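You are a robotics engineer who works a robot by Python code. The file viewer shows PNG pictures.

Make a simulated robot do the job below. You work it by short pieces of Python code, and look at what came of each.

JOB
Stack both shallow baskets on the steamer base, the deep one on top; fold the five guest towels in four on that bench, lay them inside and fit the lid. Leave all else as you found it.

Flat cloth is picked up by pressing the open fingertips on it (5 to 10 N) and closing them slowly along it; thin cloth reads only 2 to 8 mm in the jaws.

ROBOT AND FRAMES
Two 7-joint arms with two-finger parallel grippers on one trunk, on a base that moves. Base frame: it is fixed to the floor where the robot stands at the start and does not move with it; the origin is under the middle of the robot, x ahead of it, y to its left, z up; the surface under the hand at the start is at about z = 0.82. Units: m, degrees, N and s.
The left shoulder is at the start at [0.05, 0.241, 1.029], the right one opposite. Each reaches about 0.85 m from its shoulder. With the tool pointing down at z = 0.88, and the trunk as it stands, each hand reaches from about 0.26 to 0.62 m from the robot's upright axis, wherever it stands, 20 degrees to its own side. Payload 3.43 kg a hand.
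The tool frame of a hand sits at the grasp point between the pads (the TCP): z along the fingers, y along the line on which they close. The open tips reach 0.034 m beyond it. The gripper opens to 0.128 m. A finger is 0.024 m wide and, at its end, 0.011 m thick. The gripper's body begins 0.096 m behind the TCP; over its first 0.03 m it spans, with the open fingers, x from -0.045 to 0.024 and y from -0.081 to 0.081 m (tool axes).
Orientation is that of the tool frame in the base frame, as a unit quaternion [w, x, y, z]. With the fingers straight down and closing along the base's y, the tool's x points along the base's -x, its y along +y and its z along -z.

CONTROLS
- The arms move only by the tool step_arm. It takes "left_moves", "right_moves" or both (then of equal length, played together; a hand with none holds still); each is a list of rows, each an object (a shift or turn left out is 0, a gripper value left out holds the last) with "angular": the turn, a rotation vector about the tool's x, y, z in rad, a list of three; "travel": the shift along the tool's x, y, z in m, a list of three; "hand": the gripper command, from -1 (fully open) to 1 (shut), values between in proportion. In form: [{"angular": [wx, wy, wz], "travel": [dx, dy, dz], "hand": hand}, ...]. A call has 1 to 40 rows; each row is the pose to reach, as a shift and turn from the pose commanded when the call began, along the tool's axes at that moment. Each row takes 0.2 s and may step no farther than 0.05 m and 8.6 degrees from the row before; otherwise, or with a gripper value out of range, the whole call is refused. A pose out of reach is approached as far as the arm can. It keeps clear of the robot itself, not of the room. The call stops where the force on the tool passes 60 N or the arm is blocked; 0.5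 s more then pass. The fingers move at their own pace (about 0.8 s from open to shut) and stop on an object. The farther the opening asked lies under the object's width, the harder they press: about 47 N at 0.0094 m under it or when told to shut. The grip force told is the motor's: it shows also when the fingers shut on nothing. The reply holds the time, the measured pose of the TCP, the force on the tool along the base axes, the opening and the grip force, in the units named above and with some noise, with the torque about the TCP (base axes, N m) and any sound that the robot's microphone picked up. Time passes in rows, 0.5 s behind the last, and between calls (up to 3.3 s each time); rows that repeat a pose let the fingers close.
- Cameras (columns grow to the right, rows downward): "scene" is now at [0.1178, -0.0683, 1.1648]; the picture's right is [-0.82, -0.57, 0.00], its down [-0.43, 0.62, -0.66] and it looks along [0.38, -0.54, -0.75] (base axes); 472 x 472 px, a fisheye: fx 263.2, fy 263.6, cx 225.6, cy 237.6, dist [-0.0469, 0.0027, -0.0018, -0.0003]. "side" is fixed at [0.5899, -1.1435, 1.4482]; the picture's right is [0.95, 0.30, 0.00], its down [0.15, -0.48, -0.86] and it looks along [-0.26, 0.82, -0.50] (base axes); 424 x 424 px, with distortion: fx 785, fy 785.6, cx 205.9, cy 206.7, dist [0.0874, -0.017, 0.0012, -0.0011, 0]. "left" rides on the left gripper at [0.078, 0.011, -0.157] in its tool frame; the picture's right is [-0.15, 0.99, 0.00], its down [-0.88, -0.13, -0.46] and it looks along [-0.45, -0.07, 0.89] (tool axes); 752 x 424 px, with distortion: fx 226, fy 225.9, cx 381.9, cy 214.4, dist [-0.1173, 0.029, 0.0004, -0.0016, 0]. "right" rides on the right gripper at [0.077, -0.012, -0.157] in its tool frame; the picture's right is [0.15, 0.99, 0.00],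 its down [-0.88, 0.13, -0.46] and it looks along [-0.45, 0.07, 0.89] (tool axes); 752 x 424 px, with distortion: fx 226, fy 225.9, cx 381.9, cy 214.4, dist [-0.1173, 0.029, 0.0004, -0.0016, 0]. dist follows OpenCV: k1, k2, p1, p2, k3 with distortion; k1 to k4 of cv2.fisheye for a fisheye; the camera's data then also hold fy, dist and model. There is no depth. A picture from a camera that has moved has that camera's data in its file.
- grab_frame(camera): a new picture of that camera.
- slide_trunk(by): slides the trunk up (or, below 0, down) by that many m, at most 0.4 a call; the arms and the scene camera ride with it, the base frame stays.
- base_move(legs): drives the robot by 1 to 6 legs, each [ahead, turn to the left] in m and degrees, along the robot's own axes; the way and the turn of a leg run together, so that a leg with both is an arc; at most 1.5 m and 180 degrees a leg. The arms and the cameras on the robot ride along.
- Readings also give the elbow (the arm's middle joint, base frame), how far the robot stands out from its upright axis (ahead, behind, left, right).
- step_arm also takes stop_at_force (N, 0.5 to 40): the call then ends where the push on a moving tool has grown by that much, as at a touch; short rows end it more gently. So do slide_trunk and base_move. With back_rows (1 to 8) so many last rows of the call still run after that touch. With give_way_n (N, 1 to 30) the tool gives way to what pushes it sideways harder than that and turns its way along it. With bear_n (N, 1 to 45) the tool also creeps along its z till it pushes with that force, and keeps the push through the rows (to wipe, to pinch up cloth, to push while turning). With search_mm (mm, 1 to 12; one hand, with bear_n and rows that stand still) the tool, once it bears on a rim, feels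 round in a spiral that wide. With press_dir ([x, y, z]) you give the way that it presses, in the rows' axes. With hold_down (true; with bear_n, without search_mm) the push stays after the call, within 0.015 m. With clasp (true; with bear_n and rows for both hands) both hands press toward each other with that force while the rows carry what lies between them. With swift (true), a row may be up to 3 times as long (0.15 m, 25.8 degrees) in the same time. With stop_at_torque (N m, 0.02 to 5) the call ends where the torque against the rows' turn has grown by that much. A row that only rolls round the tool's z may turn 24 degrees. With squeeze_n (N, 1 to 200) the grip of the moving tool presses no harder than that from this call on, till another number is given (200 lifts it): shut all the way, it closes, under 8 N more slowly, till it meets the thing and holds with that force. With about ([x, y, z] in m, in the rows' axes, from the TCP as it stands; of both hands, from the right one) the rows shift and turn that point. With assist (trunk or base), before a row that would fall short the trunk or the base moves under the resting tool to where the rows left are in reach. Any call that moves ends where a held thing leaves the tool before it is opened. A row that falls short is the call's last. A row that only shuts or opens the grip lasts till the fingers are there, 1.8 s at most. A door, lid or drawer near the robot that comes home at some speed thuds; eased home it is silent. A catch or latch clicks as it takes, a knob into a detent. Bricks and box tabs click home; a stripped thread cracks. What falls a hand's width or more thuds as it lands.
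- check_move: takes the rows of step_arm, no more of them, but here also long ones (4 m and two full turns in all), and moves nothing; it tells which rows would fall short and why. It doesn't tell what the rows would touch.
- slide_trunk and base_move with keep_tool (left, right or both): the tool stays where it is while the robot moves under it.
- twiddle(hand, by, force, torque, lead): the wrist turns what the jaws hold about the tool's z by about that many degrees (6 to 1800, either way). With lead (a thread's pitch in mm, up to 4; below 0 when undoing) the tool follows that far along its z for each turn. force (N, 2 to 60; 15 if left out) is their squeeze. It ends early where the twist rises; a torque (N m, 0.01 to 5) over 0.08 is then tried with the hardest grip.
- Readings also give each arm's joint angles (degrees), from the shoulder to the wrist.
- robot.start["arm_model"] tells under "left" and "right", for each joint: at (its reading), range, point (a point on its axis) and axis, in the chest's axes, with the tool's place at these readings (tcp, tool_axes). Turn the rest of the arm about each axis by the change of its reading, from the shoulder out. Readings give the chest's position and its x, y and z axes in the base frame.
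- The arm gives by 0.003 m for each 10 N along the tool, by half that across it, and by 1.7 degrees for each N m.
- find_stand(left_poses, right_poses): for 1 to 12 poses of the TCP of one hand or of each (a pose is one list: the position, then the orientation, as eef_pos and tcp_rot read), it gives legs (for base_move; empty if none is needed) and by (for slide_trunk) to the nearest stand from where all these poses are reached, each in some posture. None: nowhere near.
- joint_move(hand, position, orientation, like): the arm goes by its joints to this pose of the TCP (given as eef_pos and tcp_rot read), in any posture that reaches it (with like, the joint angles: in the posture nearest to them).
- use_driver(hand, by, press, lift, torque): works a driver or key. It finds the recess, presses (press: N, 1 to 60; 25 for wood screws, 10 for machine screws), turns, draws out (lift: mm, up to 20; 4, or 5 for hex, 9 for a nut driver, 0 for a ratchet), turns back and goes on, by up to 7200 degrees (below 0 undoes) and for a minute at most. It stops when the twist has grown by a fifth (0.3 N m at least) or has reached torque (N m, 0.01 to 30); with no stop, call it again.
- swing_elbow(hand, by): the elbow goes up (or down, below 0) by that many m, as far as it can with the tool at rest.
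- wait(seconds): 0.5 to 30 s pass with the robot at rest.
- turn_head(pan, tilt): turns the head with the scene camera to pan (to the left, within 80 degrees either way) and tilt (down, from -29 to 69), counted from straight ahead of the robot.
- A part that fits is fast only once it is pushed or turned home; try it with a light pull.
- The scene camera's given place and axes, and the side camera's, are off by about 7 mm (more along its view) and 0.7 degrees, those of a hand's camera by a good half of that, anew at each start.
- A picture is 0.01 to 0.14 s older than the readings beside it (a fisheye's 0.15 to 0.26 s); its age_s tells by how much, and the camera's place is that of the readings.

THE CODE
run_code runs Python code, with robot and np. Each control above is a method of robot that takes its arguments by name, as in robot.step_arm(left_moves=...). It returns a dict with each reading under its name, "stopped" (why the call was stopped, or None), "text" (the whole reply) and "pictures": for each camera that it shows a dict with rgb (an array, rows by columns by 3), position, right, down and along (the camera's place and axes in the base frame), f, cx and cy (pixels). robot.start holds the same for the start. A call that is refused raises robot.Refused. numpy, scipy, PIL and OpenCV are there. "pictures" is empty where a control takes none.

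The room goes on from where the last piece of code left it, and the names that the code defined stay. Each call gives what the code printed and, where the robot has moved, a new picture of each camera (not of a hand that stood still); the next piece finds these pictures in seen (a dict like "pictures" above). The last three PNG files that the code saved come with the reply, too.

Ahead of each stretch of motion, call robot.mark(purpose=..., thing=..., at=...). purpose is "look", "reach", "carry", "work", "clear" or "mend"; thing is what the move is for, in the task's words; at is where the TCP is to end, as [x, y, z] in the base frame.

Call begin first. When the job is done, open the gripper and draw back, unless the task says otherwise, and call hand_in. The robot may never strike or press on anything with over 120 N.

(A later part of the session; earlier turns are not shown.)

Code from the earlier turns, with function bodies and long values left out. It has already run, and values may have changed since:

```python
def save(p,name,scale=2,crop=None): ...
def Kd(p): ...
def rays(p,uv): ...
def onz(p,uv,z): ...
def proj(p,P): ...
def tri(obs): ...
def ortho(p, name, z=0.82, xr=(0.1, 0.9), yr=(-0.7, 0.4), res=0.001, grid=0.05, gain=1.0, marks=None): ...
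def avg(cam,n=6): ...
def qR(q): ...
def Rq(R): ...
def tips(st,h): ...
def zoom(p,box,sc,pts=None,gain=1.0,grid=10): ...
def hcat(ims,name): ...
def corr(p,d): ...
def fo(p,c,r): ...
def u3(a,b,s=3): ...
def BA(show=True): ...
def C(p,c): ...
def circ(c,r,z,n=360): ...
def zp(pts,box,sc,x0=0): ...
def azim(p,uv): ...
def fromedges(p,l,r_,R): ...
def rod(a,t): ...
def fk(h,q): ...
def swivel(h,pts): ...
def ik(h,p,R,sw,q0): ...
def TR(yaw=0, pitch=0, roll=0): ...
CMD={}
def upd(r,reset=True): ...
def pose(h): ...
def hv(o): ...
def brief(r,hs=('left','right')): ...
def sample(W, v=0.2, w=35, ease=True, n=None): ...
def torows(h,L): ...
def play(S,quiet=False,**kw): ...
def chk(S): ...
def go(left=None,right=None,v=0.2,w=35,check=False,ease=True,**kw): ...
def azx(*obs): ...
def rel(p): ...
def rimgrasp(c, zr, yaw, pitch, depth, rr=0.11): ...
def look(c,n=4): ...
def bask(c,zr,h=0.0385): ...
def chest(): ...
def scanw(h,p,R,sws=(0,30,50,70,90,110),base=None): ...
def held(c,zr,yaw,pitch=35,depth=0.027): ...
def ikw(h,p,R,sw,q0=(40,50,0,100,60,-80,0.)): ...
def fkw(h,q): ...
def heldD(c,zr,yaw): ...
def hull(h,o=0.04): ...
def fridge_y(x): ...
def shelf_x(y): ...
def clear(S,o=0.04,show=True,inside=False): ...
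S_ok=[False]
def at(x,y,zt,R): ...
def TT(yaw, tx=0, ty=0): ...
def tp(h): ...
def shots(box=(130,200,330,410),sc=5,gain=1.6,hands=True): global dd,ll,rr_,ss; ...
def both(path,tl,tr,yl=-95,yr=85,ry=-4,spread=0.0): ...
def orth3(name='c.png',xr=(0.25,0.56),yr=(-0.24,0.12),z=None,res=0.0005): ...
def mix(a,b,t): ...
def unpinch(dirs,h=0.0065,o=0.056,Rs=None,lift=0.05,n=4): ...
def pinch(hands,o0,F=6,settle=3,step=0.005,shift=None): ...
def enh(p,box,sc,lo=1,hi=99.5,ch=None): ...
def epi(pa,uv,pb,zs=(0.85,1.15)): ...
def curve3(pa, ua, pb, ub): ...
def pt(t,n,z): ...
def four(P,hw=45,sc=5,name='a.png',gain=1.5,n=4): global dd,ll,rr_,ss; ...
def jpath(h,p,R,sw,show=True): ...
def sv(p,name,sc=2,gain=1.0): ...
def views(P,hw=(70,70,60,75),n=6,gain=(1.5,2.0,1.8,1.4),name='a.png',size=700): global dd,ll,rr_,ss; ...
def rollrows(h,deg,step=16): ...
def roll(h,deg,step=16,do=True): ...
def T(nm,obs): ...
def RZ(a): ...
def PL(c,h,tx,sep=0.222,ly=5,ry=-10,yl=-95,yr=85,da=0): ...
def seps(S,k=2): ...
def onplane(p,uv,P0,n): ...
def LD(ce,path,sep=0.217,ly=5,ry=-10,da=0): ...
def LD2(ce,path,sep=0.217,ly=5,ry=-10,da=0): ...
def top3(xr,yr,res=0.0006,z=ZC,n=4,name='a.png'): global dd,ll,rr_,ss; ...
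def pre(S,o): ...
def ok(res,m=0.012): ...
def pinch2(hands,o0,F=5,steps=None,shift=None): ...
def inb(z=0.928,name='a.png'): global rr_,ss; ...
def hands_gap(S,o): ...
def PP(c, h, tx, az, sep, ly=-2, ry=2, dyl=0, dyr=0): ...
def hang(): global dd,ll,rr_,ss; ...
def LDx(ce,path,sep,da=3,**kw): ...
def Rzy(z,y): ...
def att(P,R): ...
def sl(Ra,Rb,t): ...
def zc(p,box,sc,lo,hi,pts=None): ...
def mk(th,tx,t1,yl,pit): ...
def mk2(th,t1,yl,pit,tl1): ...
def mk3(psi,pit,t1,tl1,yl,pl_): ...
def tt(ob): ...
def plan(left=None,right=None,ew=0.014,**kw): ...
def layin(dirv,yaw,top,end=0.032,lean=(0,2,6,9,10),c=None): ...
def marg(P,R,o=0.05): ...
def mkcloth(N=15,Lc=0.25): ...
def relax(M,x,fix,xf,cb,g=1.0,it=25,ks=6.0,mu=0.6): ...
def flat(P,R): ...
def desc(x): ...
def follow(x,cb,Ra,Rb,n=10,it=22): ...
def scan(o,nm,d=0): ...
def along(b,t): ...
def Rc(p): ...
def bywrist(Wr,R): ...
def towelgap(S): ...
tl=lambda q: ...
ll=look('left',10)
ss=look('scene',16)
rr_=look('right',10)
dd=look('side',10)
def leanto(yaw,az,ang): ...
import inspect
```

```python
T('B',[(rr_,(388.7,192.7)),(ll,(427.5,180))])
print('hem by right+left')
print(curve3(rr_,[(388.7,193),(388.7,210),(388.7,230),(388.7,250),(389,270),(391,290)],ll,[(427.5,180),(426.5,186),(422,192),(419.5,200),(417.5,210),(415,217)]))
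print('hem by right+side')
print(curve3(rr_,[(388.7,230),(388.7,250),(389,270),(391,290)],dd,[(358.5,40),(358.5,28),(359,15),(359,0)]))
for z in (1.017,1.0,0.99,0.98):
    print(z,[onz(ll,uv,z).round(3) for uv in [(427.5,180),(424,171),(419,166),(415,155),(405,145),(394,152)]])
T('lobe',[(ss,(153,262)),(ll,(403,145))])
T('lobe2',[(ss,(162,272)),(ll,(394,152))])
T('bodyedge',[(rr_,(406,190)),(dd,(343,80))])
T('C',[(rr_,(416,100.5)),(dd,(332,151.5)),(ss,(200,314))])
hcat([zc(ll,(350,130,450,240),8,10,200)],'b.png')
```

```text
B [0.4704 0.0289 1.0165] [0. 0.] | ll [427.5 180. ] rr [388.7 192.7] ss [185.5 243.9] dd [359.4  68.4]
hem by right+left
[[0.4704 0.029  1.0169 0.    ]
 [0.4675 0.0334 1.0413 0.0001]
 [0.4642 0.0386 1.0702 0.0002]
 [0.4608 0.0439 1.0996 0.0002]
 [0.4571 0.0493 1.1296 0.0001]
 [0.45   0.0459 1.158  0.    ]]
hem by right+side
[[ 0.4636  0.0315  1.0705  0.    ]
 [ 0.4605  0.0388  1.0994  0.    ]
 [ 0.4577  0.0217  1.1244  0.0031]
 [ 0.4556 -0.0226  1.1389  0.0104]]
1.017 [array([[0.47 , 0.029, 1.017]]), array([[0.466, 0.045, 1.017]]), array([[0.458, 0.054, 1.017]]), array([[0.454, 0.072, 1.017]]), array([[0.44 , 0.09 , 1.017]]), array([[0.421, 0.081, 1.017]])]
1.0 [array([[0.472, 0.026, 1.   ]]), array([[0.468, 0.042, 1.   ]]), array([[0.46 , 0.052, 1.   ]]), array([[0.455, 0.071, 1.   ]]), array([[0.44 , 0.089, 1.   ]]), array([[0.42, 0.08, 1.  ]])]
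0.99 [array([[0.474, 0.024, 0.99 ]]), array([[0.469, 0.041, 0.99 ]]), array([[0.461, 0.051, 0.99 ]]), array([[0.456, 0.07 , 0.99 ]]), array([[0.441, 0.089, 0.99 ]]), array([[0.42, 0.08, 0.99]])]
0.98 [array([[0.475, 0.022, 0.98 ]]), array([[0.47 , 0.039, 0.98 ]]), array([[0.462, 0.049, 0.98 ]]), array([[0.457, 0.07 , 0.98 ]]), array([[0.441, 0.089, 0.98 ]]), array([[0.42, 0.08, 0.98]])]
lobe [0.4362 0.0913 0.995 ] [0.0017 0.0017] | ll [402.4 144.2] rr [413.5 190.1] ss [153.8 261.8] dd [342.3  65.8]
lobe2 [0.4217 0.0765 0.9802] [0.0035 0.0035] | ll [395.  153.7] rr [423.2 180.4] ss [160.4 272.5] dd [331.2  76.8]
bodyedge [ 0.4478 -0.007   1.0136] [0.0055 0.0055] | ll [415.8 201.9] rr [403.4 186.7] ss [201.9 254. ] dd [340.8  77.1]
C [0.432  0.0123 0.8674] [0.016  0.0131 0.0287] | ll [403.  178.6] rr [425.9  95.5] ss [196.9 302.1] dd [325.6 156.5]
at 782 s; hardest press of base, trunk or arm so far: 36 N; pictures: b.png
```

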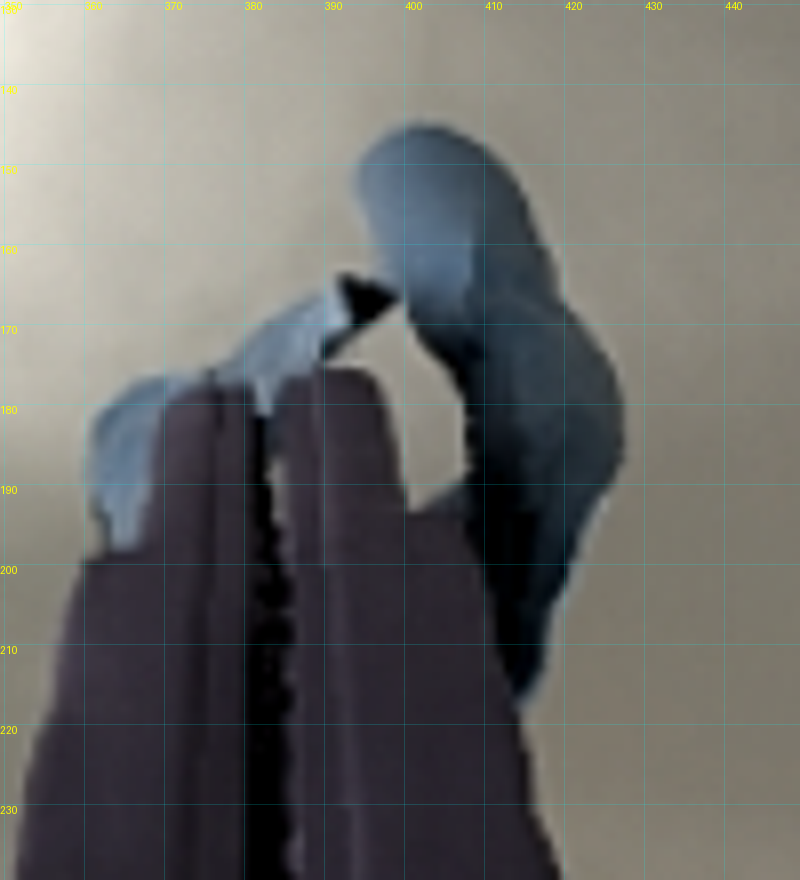

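```python
rrA=rr_
Rg=TR(90,60)
S=plan(right=[at(0.467,-0.05,1.034,TR(85,59))+(0.028,), at(0.471,-0.004,1.02,Rg)+(0.028,)],v=0.12)
print(S_ok)
if S_ok[0]:
    robot.mark(purpose='mend', thing='blue guest towel: second corner', at=list(np.round(at(0.471,-0.004,1.02,Rg)[0],3)))
    r=play(S)
    views(np.array([0.468,0.03,1.02]))
```

```text
clear: {'r.stack': '0.039@3', 'r.shelf': '0.040@6'} hands 0.149@6
check: 6 rows; every row is in reach
[np.True_]
t 783.5 stopped: None chest [-0.0445, -0.0898, 1.2293] [-0.0446, -0.0906, 9.0]
  right [0.469, -0.0325, 1.0361] F [1.0, -3.0, 1.5] T [0.1, -0.38, 0.16] open 0.0269 0.1 q [78.8, 43.9, -88.1, 94.7, 127.0, -37.9, -55.1] E [0.301, -0.484, 1.184]
  > right joints allow a turn about the tool's z of: [250.0, -120.0]
  > hardest press of base, trunk or arm so far: 36 N
  > stops so far: 2
at 784 s; hardest press of base, trunk or arm so far: 36 N; pictures: scene, right, side, a.png
```

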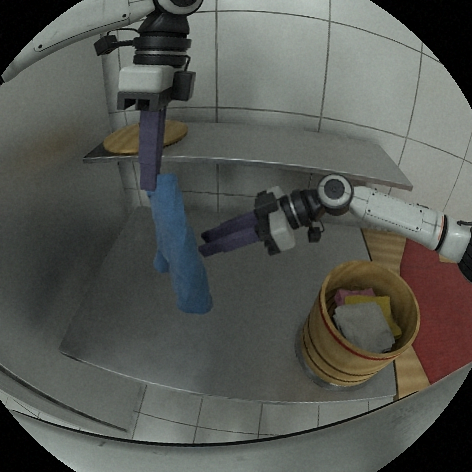

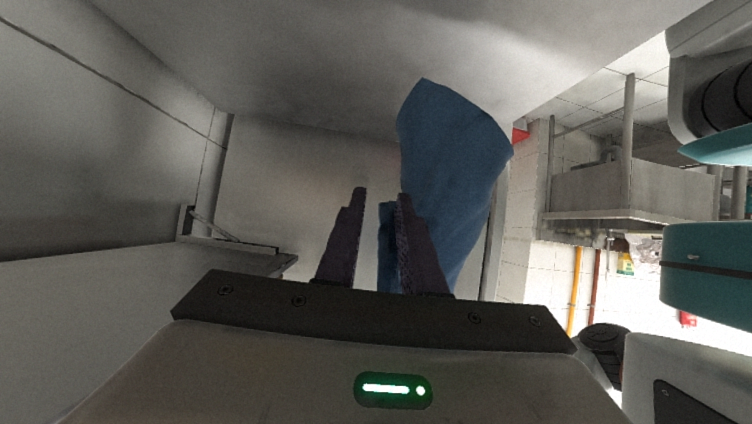

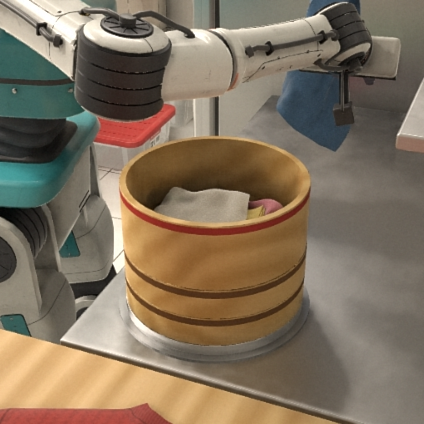

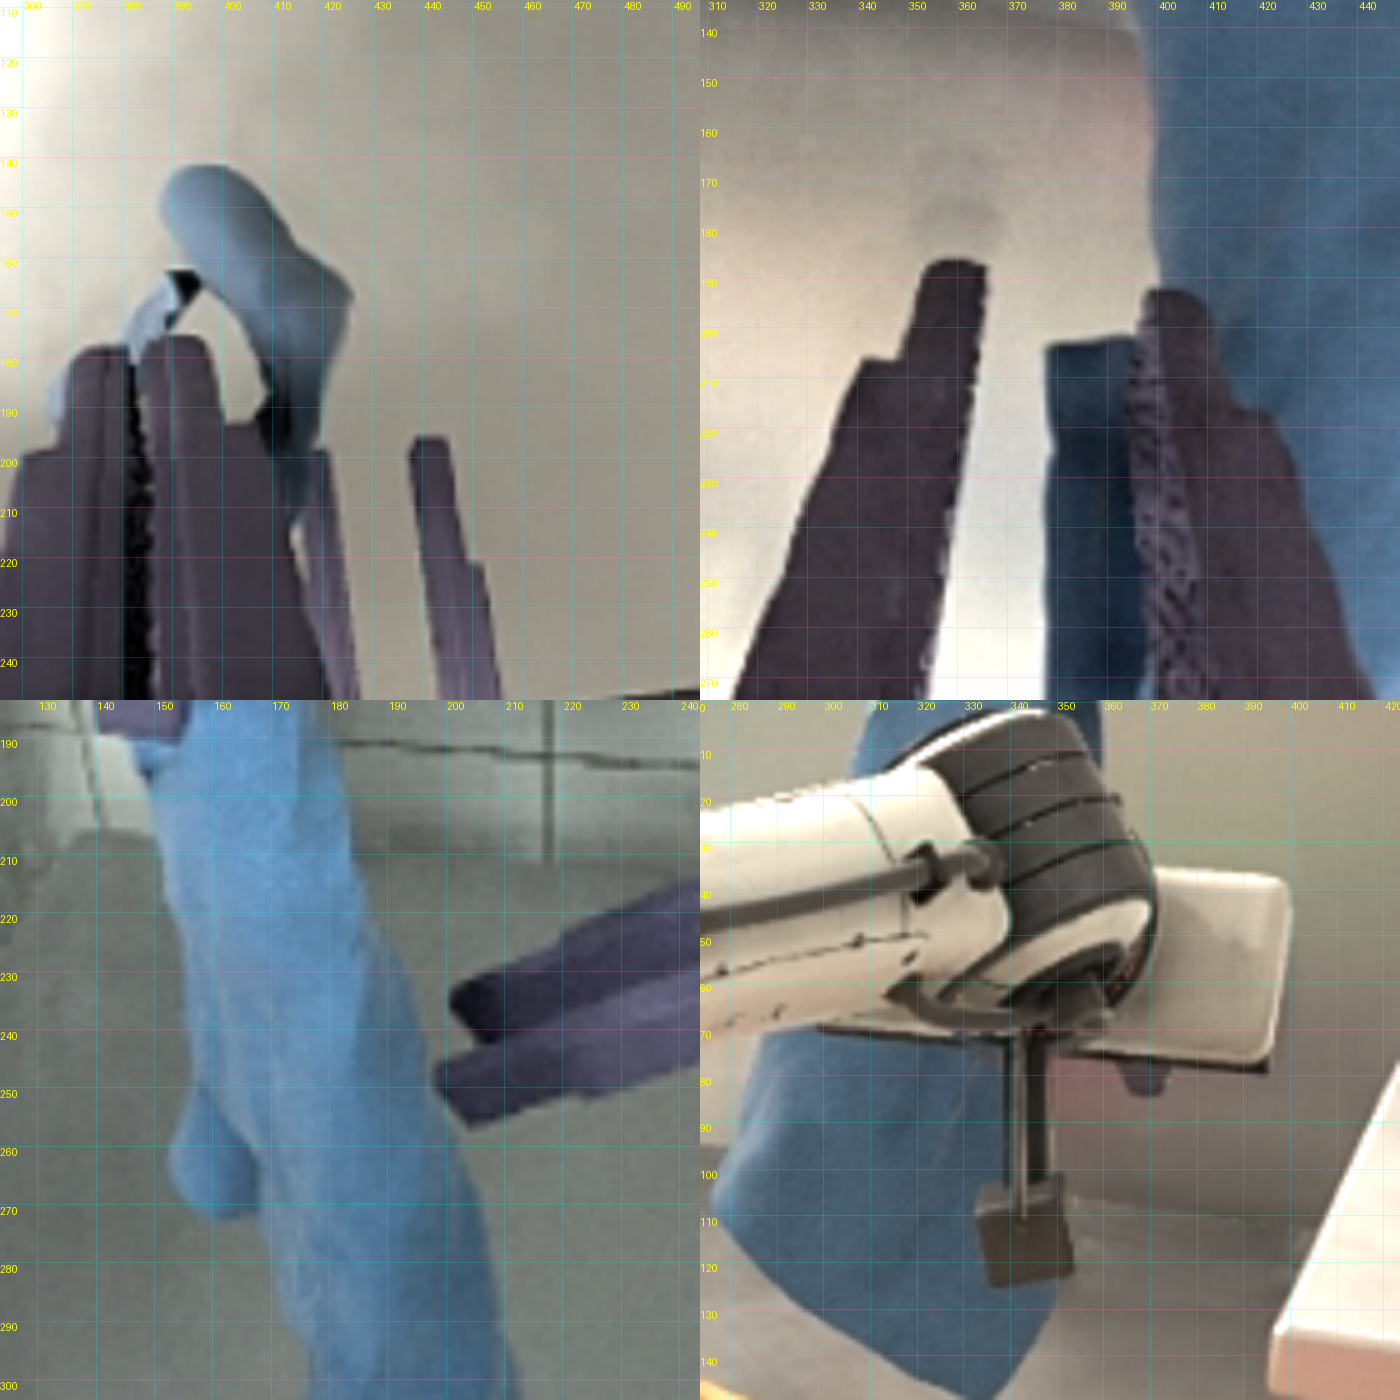

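```python
T('B',[(rr_,(377.7,203.7)),(ll,(426,167.5))])
T('B two right views',[(rr_,(377.7,203.7)),(rrA,(388.7,192.7))])
ims=[];ims2=[]
for k in range(4):
    a=look('left',1); b=look('right',1)
    ims.append(zc(a,(380,135,450,215),6,10,200)); ims2.append(zc(b,(350,170,420,250),6,10,200))
hcat(ims,'a.png'); hcat(ims2,'b.png')
```

```text
B [0.4697 0.0498 1.0163] [0. 0.] | ll [426.  167.5] rr [377.7 203.7] ss [175.5 244.4] dd [360.8  63.9]
B two right views [0.4703 0.025  1.018 ] [0.0009 0.0009] | ll [427.8 182.5] rr [378.2 203. ] ss [187.4 244.1] dd [359.1  68.4]
at 784 s; hardest press of base, trunk or arm so far: 36 N; pictures: a.png, b.png
```

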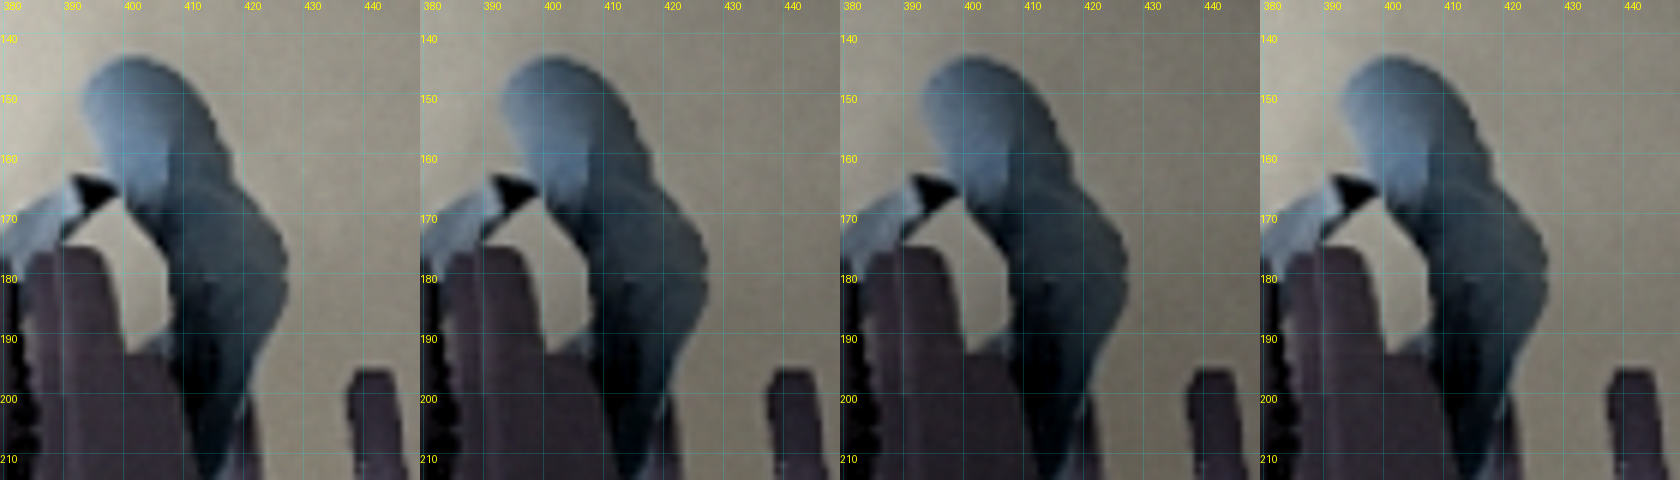

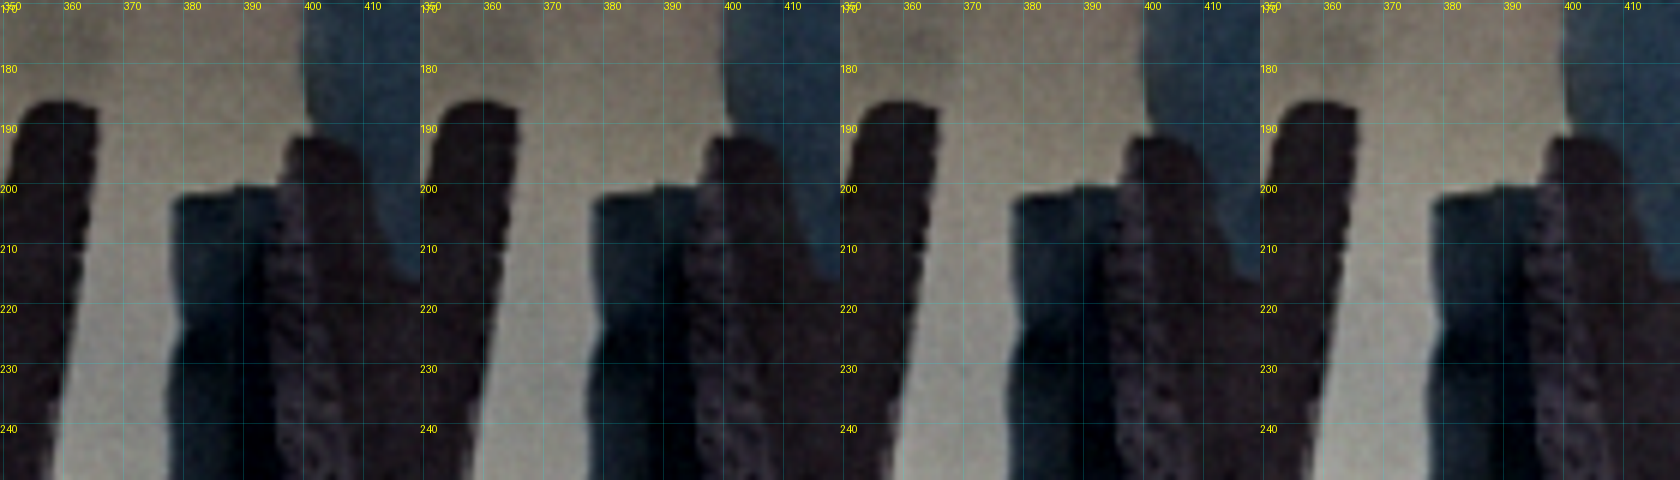

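```python
ims=[];ims2=[];pics=[]
for k in range(4):
    robot.wait(seconds=0.7 if k else 2.0)
    a=look('left',3); b=look('right',3); pics.append((a,b))
    ims.append(zc(a,(380,135,450,215),6,10,200)); ims2.append(zc(b,(350,170,420,250),6,10,160))
hcat(ims,'a.png'); hcat(ims2,'b.png')
```

```text
at 790 s; hardest press of base, trunk or arm so far: 36 N; pictures: scene, side, a.png, b.png
```

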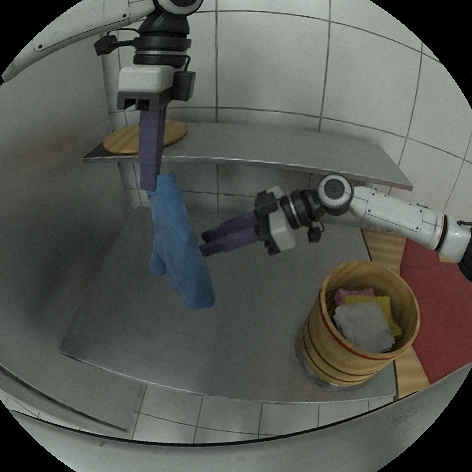

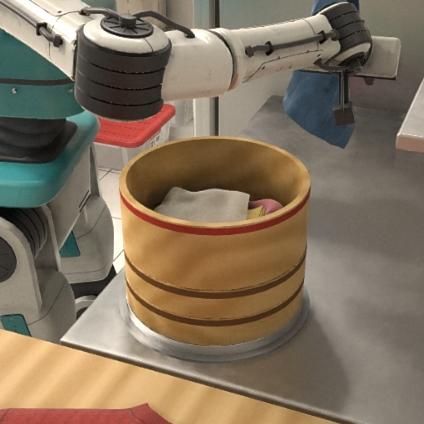

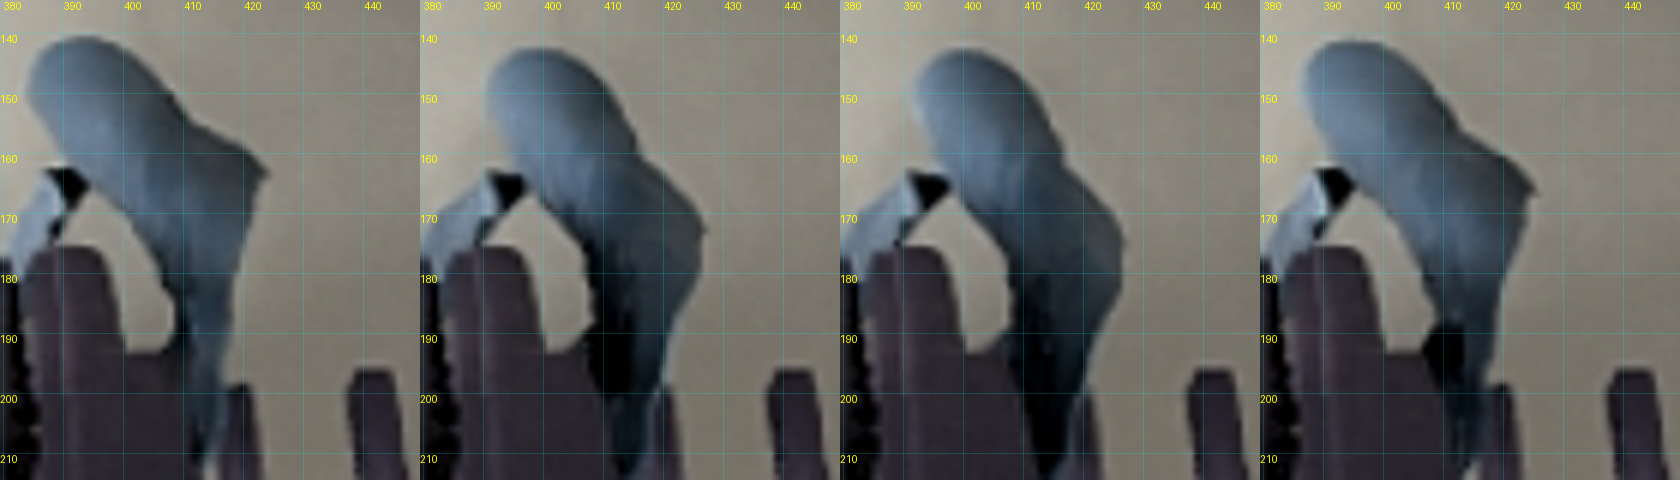

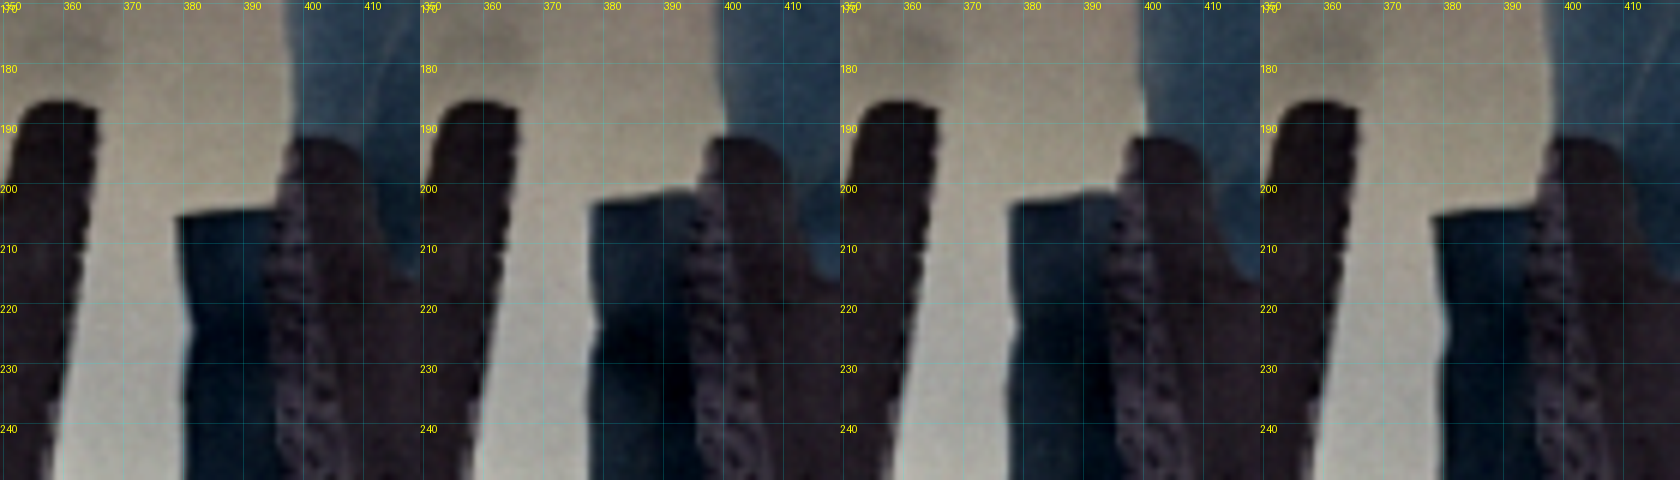

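```python
Rg=TR(95,60)
S=plan(right=[at(0.474,0.024,1.019,TR(92,60))+(0.028,), at(0.465,0.058,1.016,Rg)+(0.028,)],v=0.06)
print(S_ok)
if S_ok[0]:
    robot.mark(purpose='mend', thing='blue guest towel: second corner', at=list(np.round(at(0.465,0.058,1.016,Rg)[0],3)))
    r=play(S)
    views(np.array([0.465,0.045,1.02]))
```

```text
clear: {'r.stack': '0.056@1', 'r.shelf': '0.034@4'} hands 0.100@7
check: 7 rows; every row is in reach
[np.True_]
t 791.7 stopped: None chest [-0.0445, -0.0897, 1.2281] [-0.0446, -0.0906, 9.0]
  right [0.4654, 0.0286, 1.0322] F [2.0, -3.1, 1.3] T [0.16, -0.27, 0.19] open 0.0269 0.0 q [79.2, 32.8, -88.3, 86.4, 128.1, -39.8, -57.4] E [0.327, -0.431, 1.178]
  > right joints allow a turn about the tool's z of: [250.0, -120.0]
  > hardest press of base, trunk or arm so far: 36 N
  > stops so far: 2
at 793 s; hardest press of base, trunk or arm so far: 36 N; pictures: scene, right, side, a.png
```

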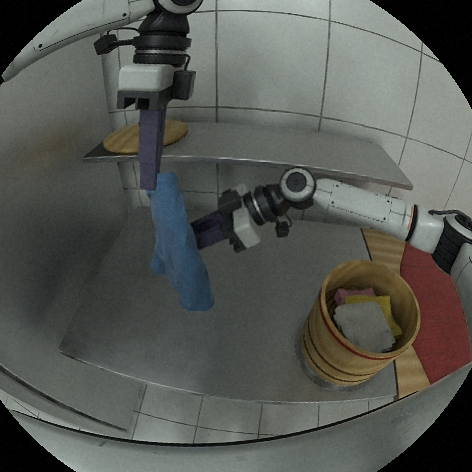

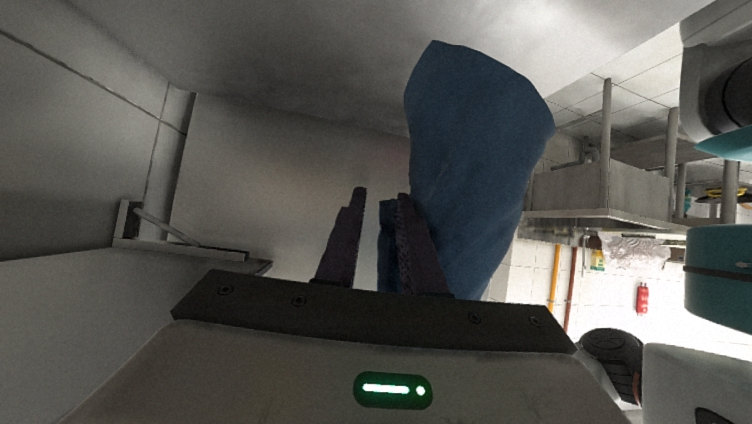

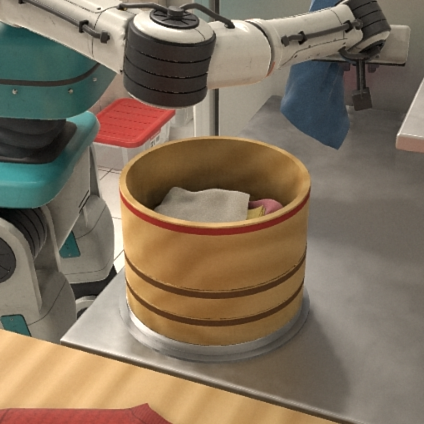

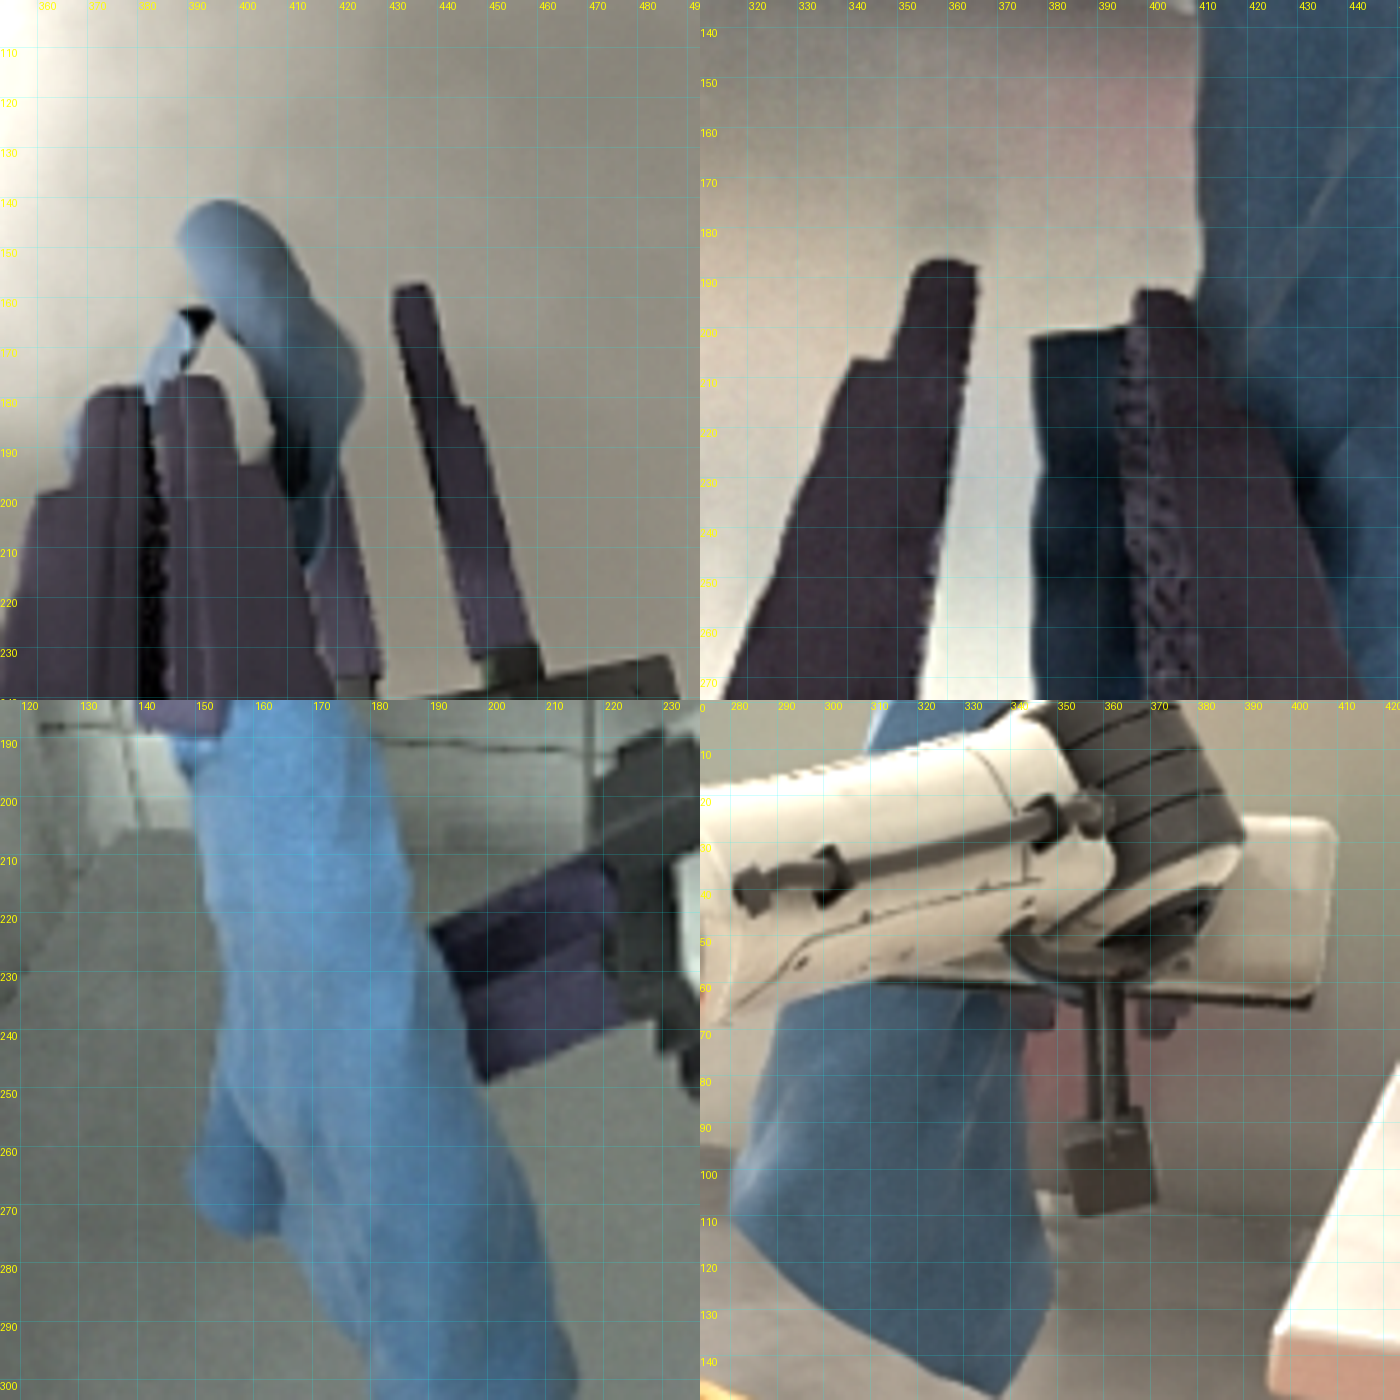

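```python
a=look('left',3); b=look('right',3)
hcat([zc(a,(380,135,460,225),8,10,200),zc(b,(345,170,425,260),8,5,130)],'a.png')
p,R=pose('right'); tips=tp('right')
for uv in [(424.5,172),(425.3,177),(423,183)]:
    P=tri([(rr_,(376.7,202)),(ll,uv)])
    P=P[0] if isinstance(P,tuple) else P
    print(uv,P.round(4),(R.T@(P-tips)).round(4))
for dx in (-0.012,0.012):
    for dz in (0,-0.0215):
        Q=tips+R@np.array([dx,0,dz]); print(dx,dz,Q.round(3),proj(ll,Q).round(1),proj(rr_,Q).round(1))
```

```text
(424.5, 172) [0.4679 0.0431 1.0175] [ 0.0056 -0.0037 -0.0144]
(425.3, 177) [0.4686 0.0349 1.0184] [ 0.009  -0.0037 -0.022 ]
(423, 183) [0.4668 0.0258 1.0192] [ 0.0127 -0.0011 -0.03  ]
-0.012 0 [0.462 0.064 1.026] [[421.3 159.8]] [[379.9 213.6]]
-0.012 -0.0215 [0.464 0.045 1.036] [[424.1 172.2]] [[379.6 225.1]]
0.012 0 [0.463 0.052 1.005] [[421.3 165.9]] [[383.9 189.6]]
0.012 -0.0215 [0.465 0.033 1.016] [[424.  177.6]] [[384.  199.1]]
at 793 s; hardest press of base, trunk or arm so far: 36 N; pictures: a.png
```

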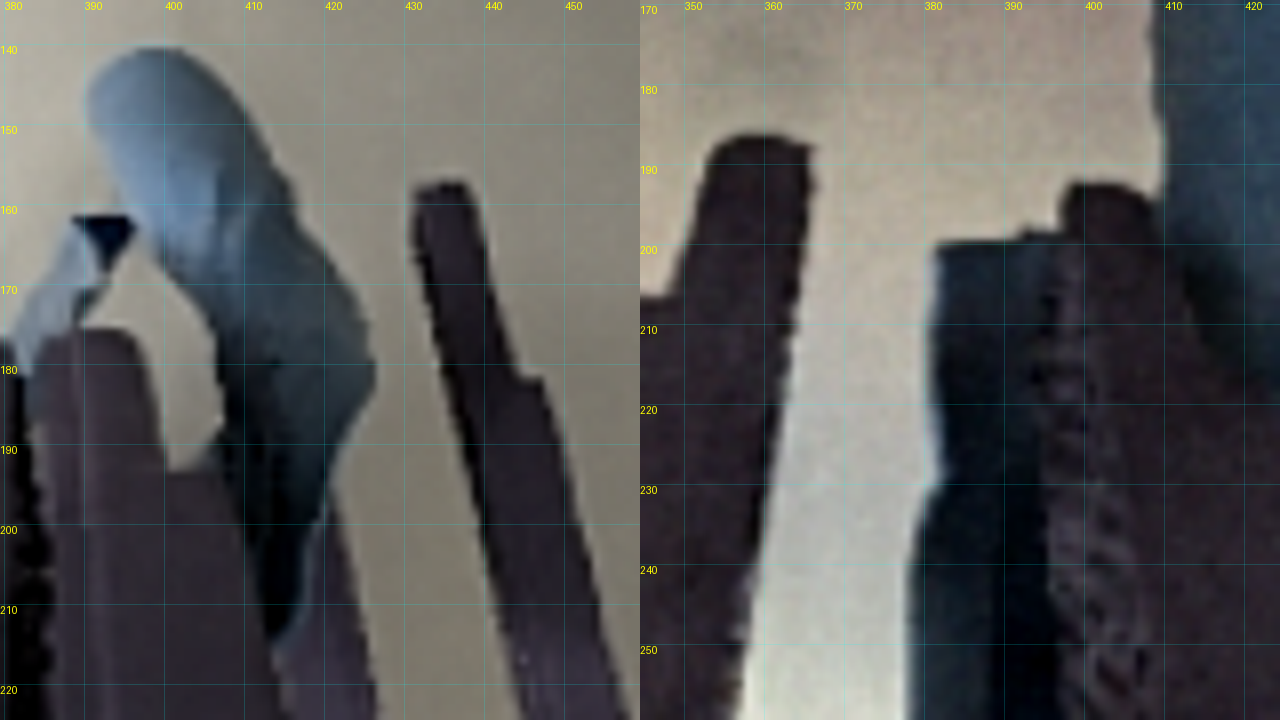

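```python
p,R=CMD['right'][0],CMD['right'][1]
robot.mark(purpose='mend', thing='blue guest towel: grip the second corner', at=list(np.round(p,3)))
r=play({'right':[(p,R,0.0)]})
views(np.array([0.465,0.045,1.02]))
print(pose('left'), tp('left'), tp('right'))
```

```text
t 793.8 stopped: None chest [-0.0445, -0.0898, 1.2281] [-0.0446, -0.0906, 9.0]
  right [0.4655, 0.0286, 1.0322] F [2.0, -3.2, 1.3] T [0.16, -0.26, 0.19] open 0.0018 47.3 q [79.2, 32.8, -88.3, 86.4, 128.1, -39.8, -57.3] E [0.327, -0.431, 1.178]
  > left_mean force: [-1.76, 0.71, 1.14]
  > right_mean force: [2.01, -3.15, 1.3]
  > right joints allow a turn about the tool's z of: [250.0, -120.0]
  > hardest press of base, trunk or arm so far: 36 N
  > stops so far: 2
(array([0.4112, 0.0504, 1.2236]), array([[-0.00115906,  0.99931496, -0.03699003],
       [ 0.98606623,  0.0072954 ,  0.16619314],
       [ 0.16634915, -0.036282  , -0.9853992 ]])) [0.40994234 0.05605057 1.19009643] [0.46294956 0.05793793 1.01520644]
at 795 s; hardest press of base, trunk or arm so far: 36 N; pictures: scene, right, side, a.png
```

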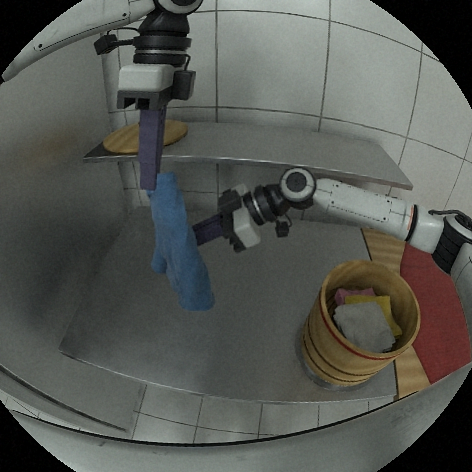

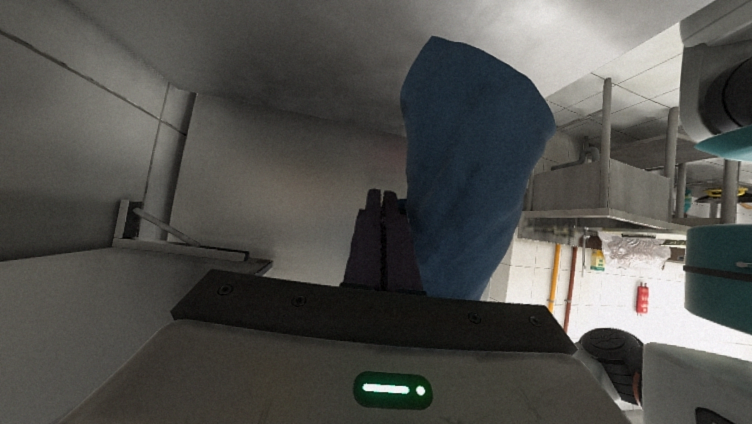

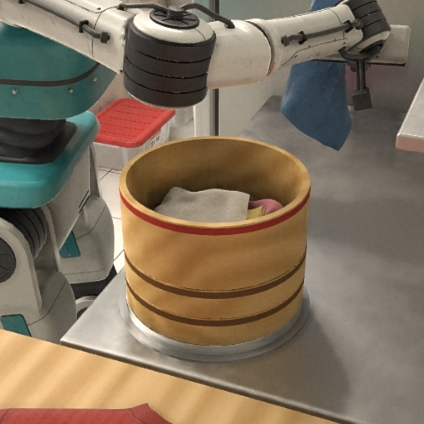

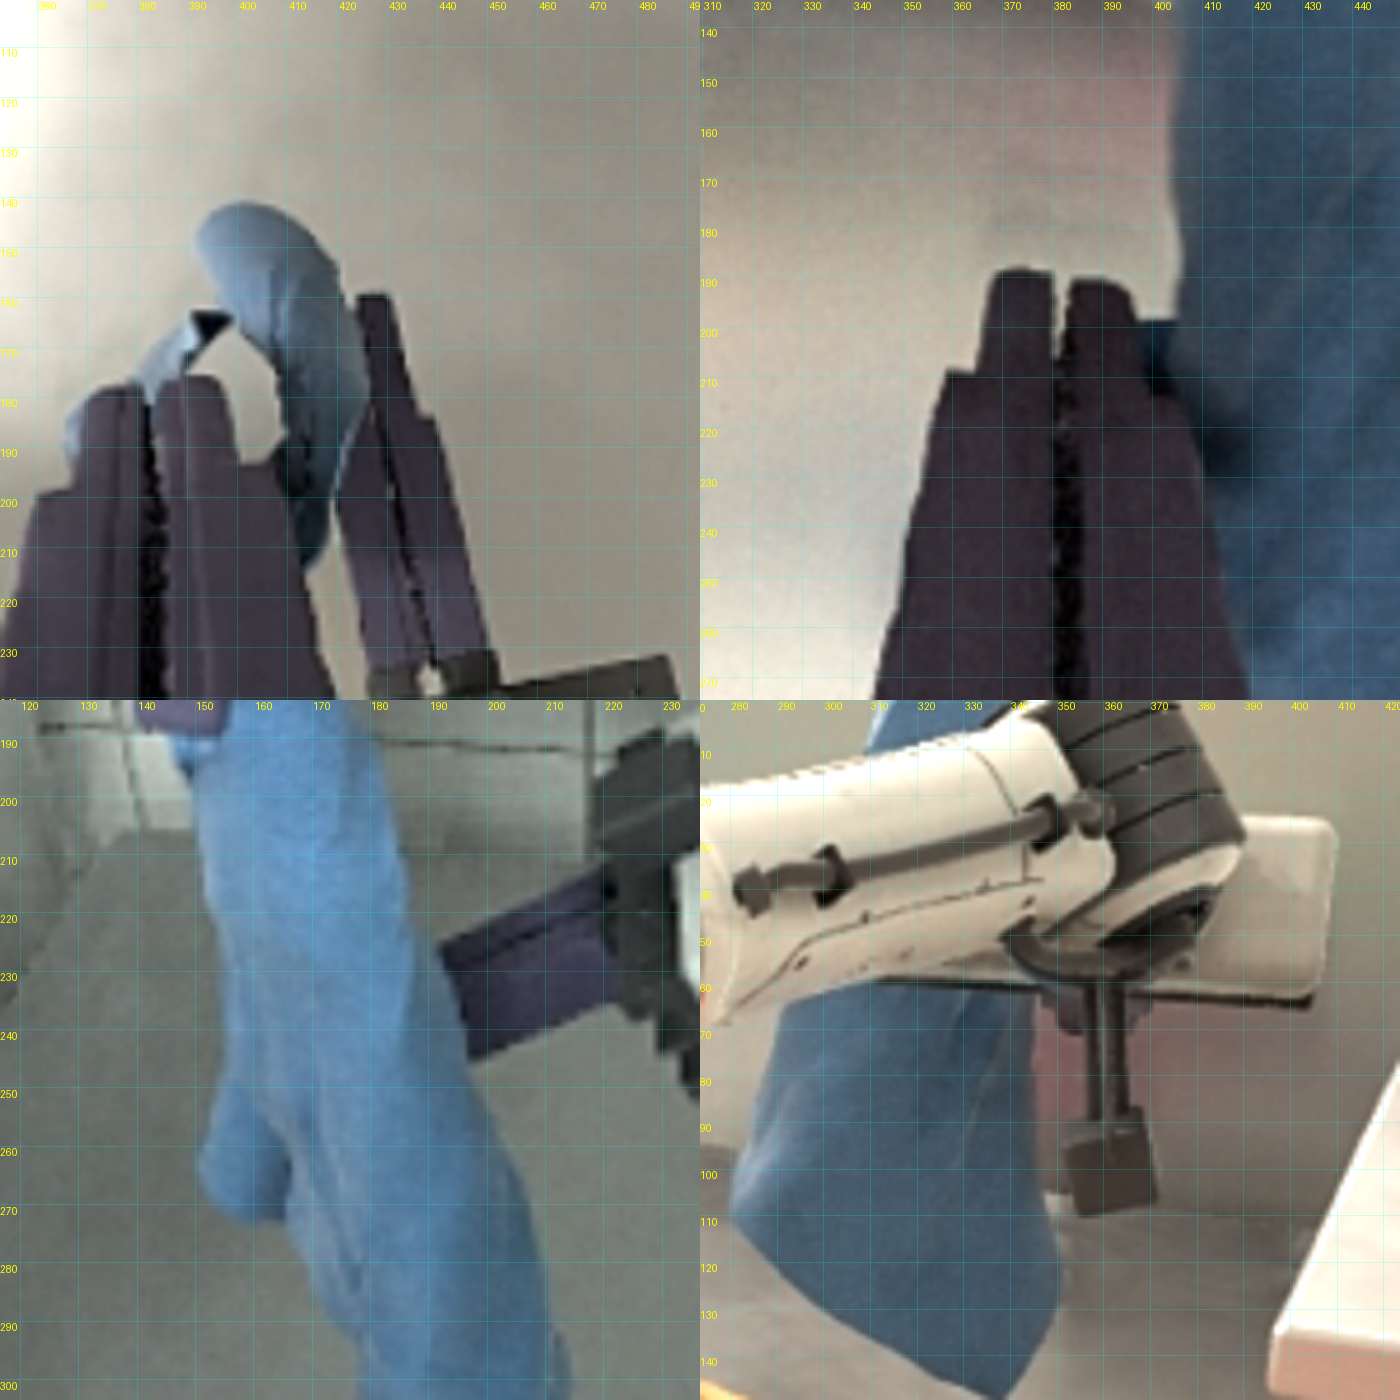

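```python
KW=dict(ly=15,ry=-5,yl=-85)
Pl,Pr=PL([0.335,-0.02],0.263,10,sep=0.224,da=3,**KW)
for P in (Pl,Pr): print((P[0]+0.034*P[1][:,2]).round(3), P[1].round(2).tolist())
Lw=[at(0.395,0.072,1.175,TT(-88,2,11)), at(0.365,0.088,1.13,TT(-85,6,13)), Pl]
Rw=[at(0.452,-0.025,1.04,TT(92,0,0)@TR(0,0).T@TR(0,44)), at(0.40,-0.098,1.07,TT(90,0,0)@TR(0,0).T@TR(0,18)), Pr]
print(Rw[0][1].round(2), TR(92,44).round(2))
S=plan(left=Lw,right=Rw,v=0.14)
print(S_ok); seps(S,1)
```

```text
[0.339 0.092 1.081] [[-0.16, 0.97, 0.17], [0.96, 0.11, 0.26], [0.23, 0.21, -0.95]]
[ 0.331 -0.132  1.081] [[-0.04, -0.98, 0.17], [-1.0, 0.03, -0.09], [0.08, -0.18, -0.98]]
[[ 0.03 -1.   -0.02]
 [-0.72 -0.03  0.69]
 [-0.69  0.   -0.72]] [[ 0.03 -1.   -0.02]
 [-0.72 -0.03  0.69]
 [-0.69  0.   -0.72]]
clear: {'l.elbowworst': '0.042@12', 'r.shelf': '0.041@1'} hands 0.032@12
check: 12 rows; every row is in reach
[np.True_]
[0.183, 0.18, 0.18, 0.182, 0.185, 0.19, 0.196, 0.201, 0.207, 0.213, 0.219, 0.221]
at 795 s; hardest press of base, trunk or arm so far: 36 N; pictures: scene, side
```

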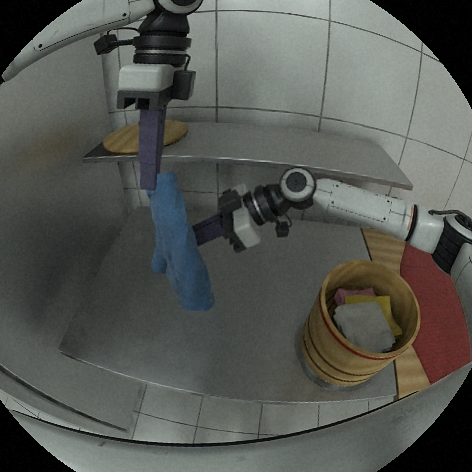

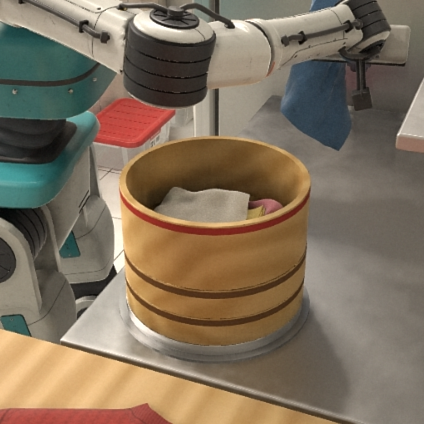

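```python
robot.mark(purpose='work', thing='blue guest towel: spread it by two corners', at=list(np.round(Pr[0],3)))
r=play(S)
hang()
```

```text
t 797.4 stopped: None chest [-0.0446, -0.0898, 1.2269] [-0.0446, -0.0906, 9.0]
  left [0.3338, 0.0833, 1.1127] F [0.2, 0.0, 1.0] T [0.08, 0.13, -0.05] open 0.0018 46.8 q [128.5, 23.5, -109.4, 113.8, 107.7, -86.4, -8.1] E [0.183, 0.296, 1.403]
  right [0.3229, -0.1289, 1.1136] F [0.9, -0.7, -0.4] T [0.08, -0.21, 0.05] open 0.0018 46.8 q [128.9, 25.4, -105.5, 119.2, 112.6, -82.8, 7.4] E [0.283, -0.401, 1.404]
  > left joints allow a turn about the tool's z of: [160.0, -200.0]
  > right joints allow a turn about the tool's z of: [200.0, -180.0]
  > hardest press of base, trunk or arm so far: 36 N
  > stops so far: 2
at 799 s; hardest press of base, trunk or arm so far: 36 N; pictures: scene, right, left, side, a.png, b.png
```

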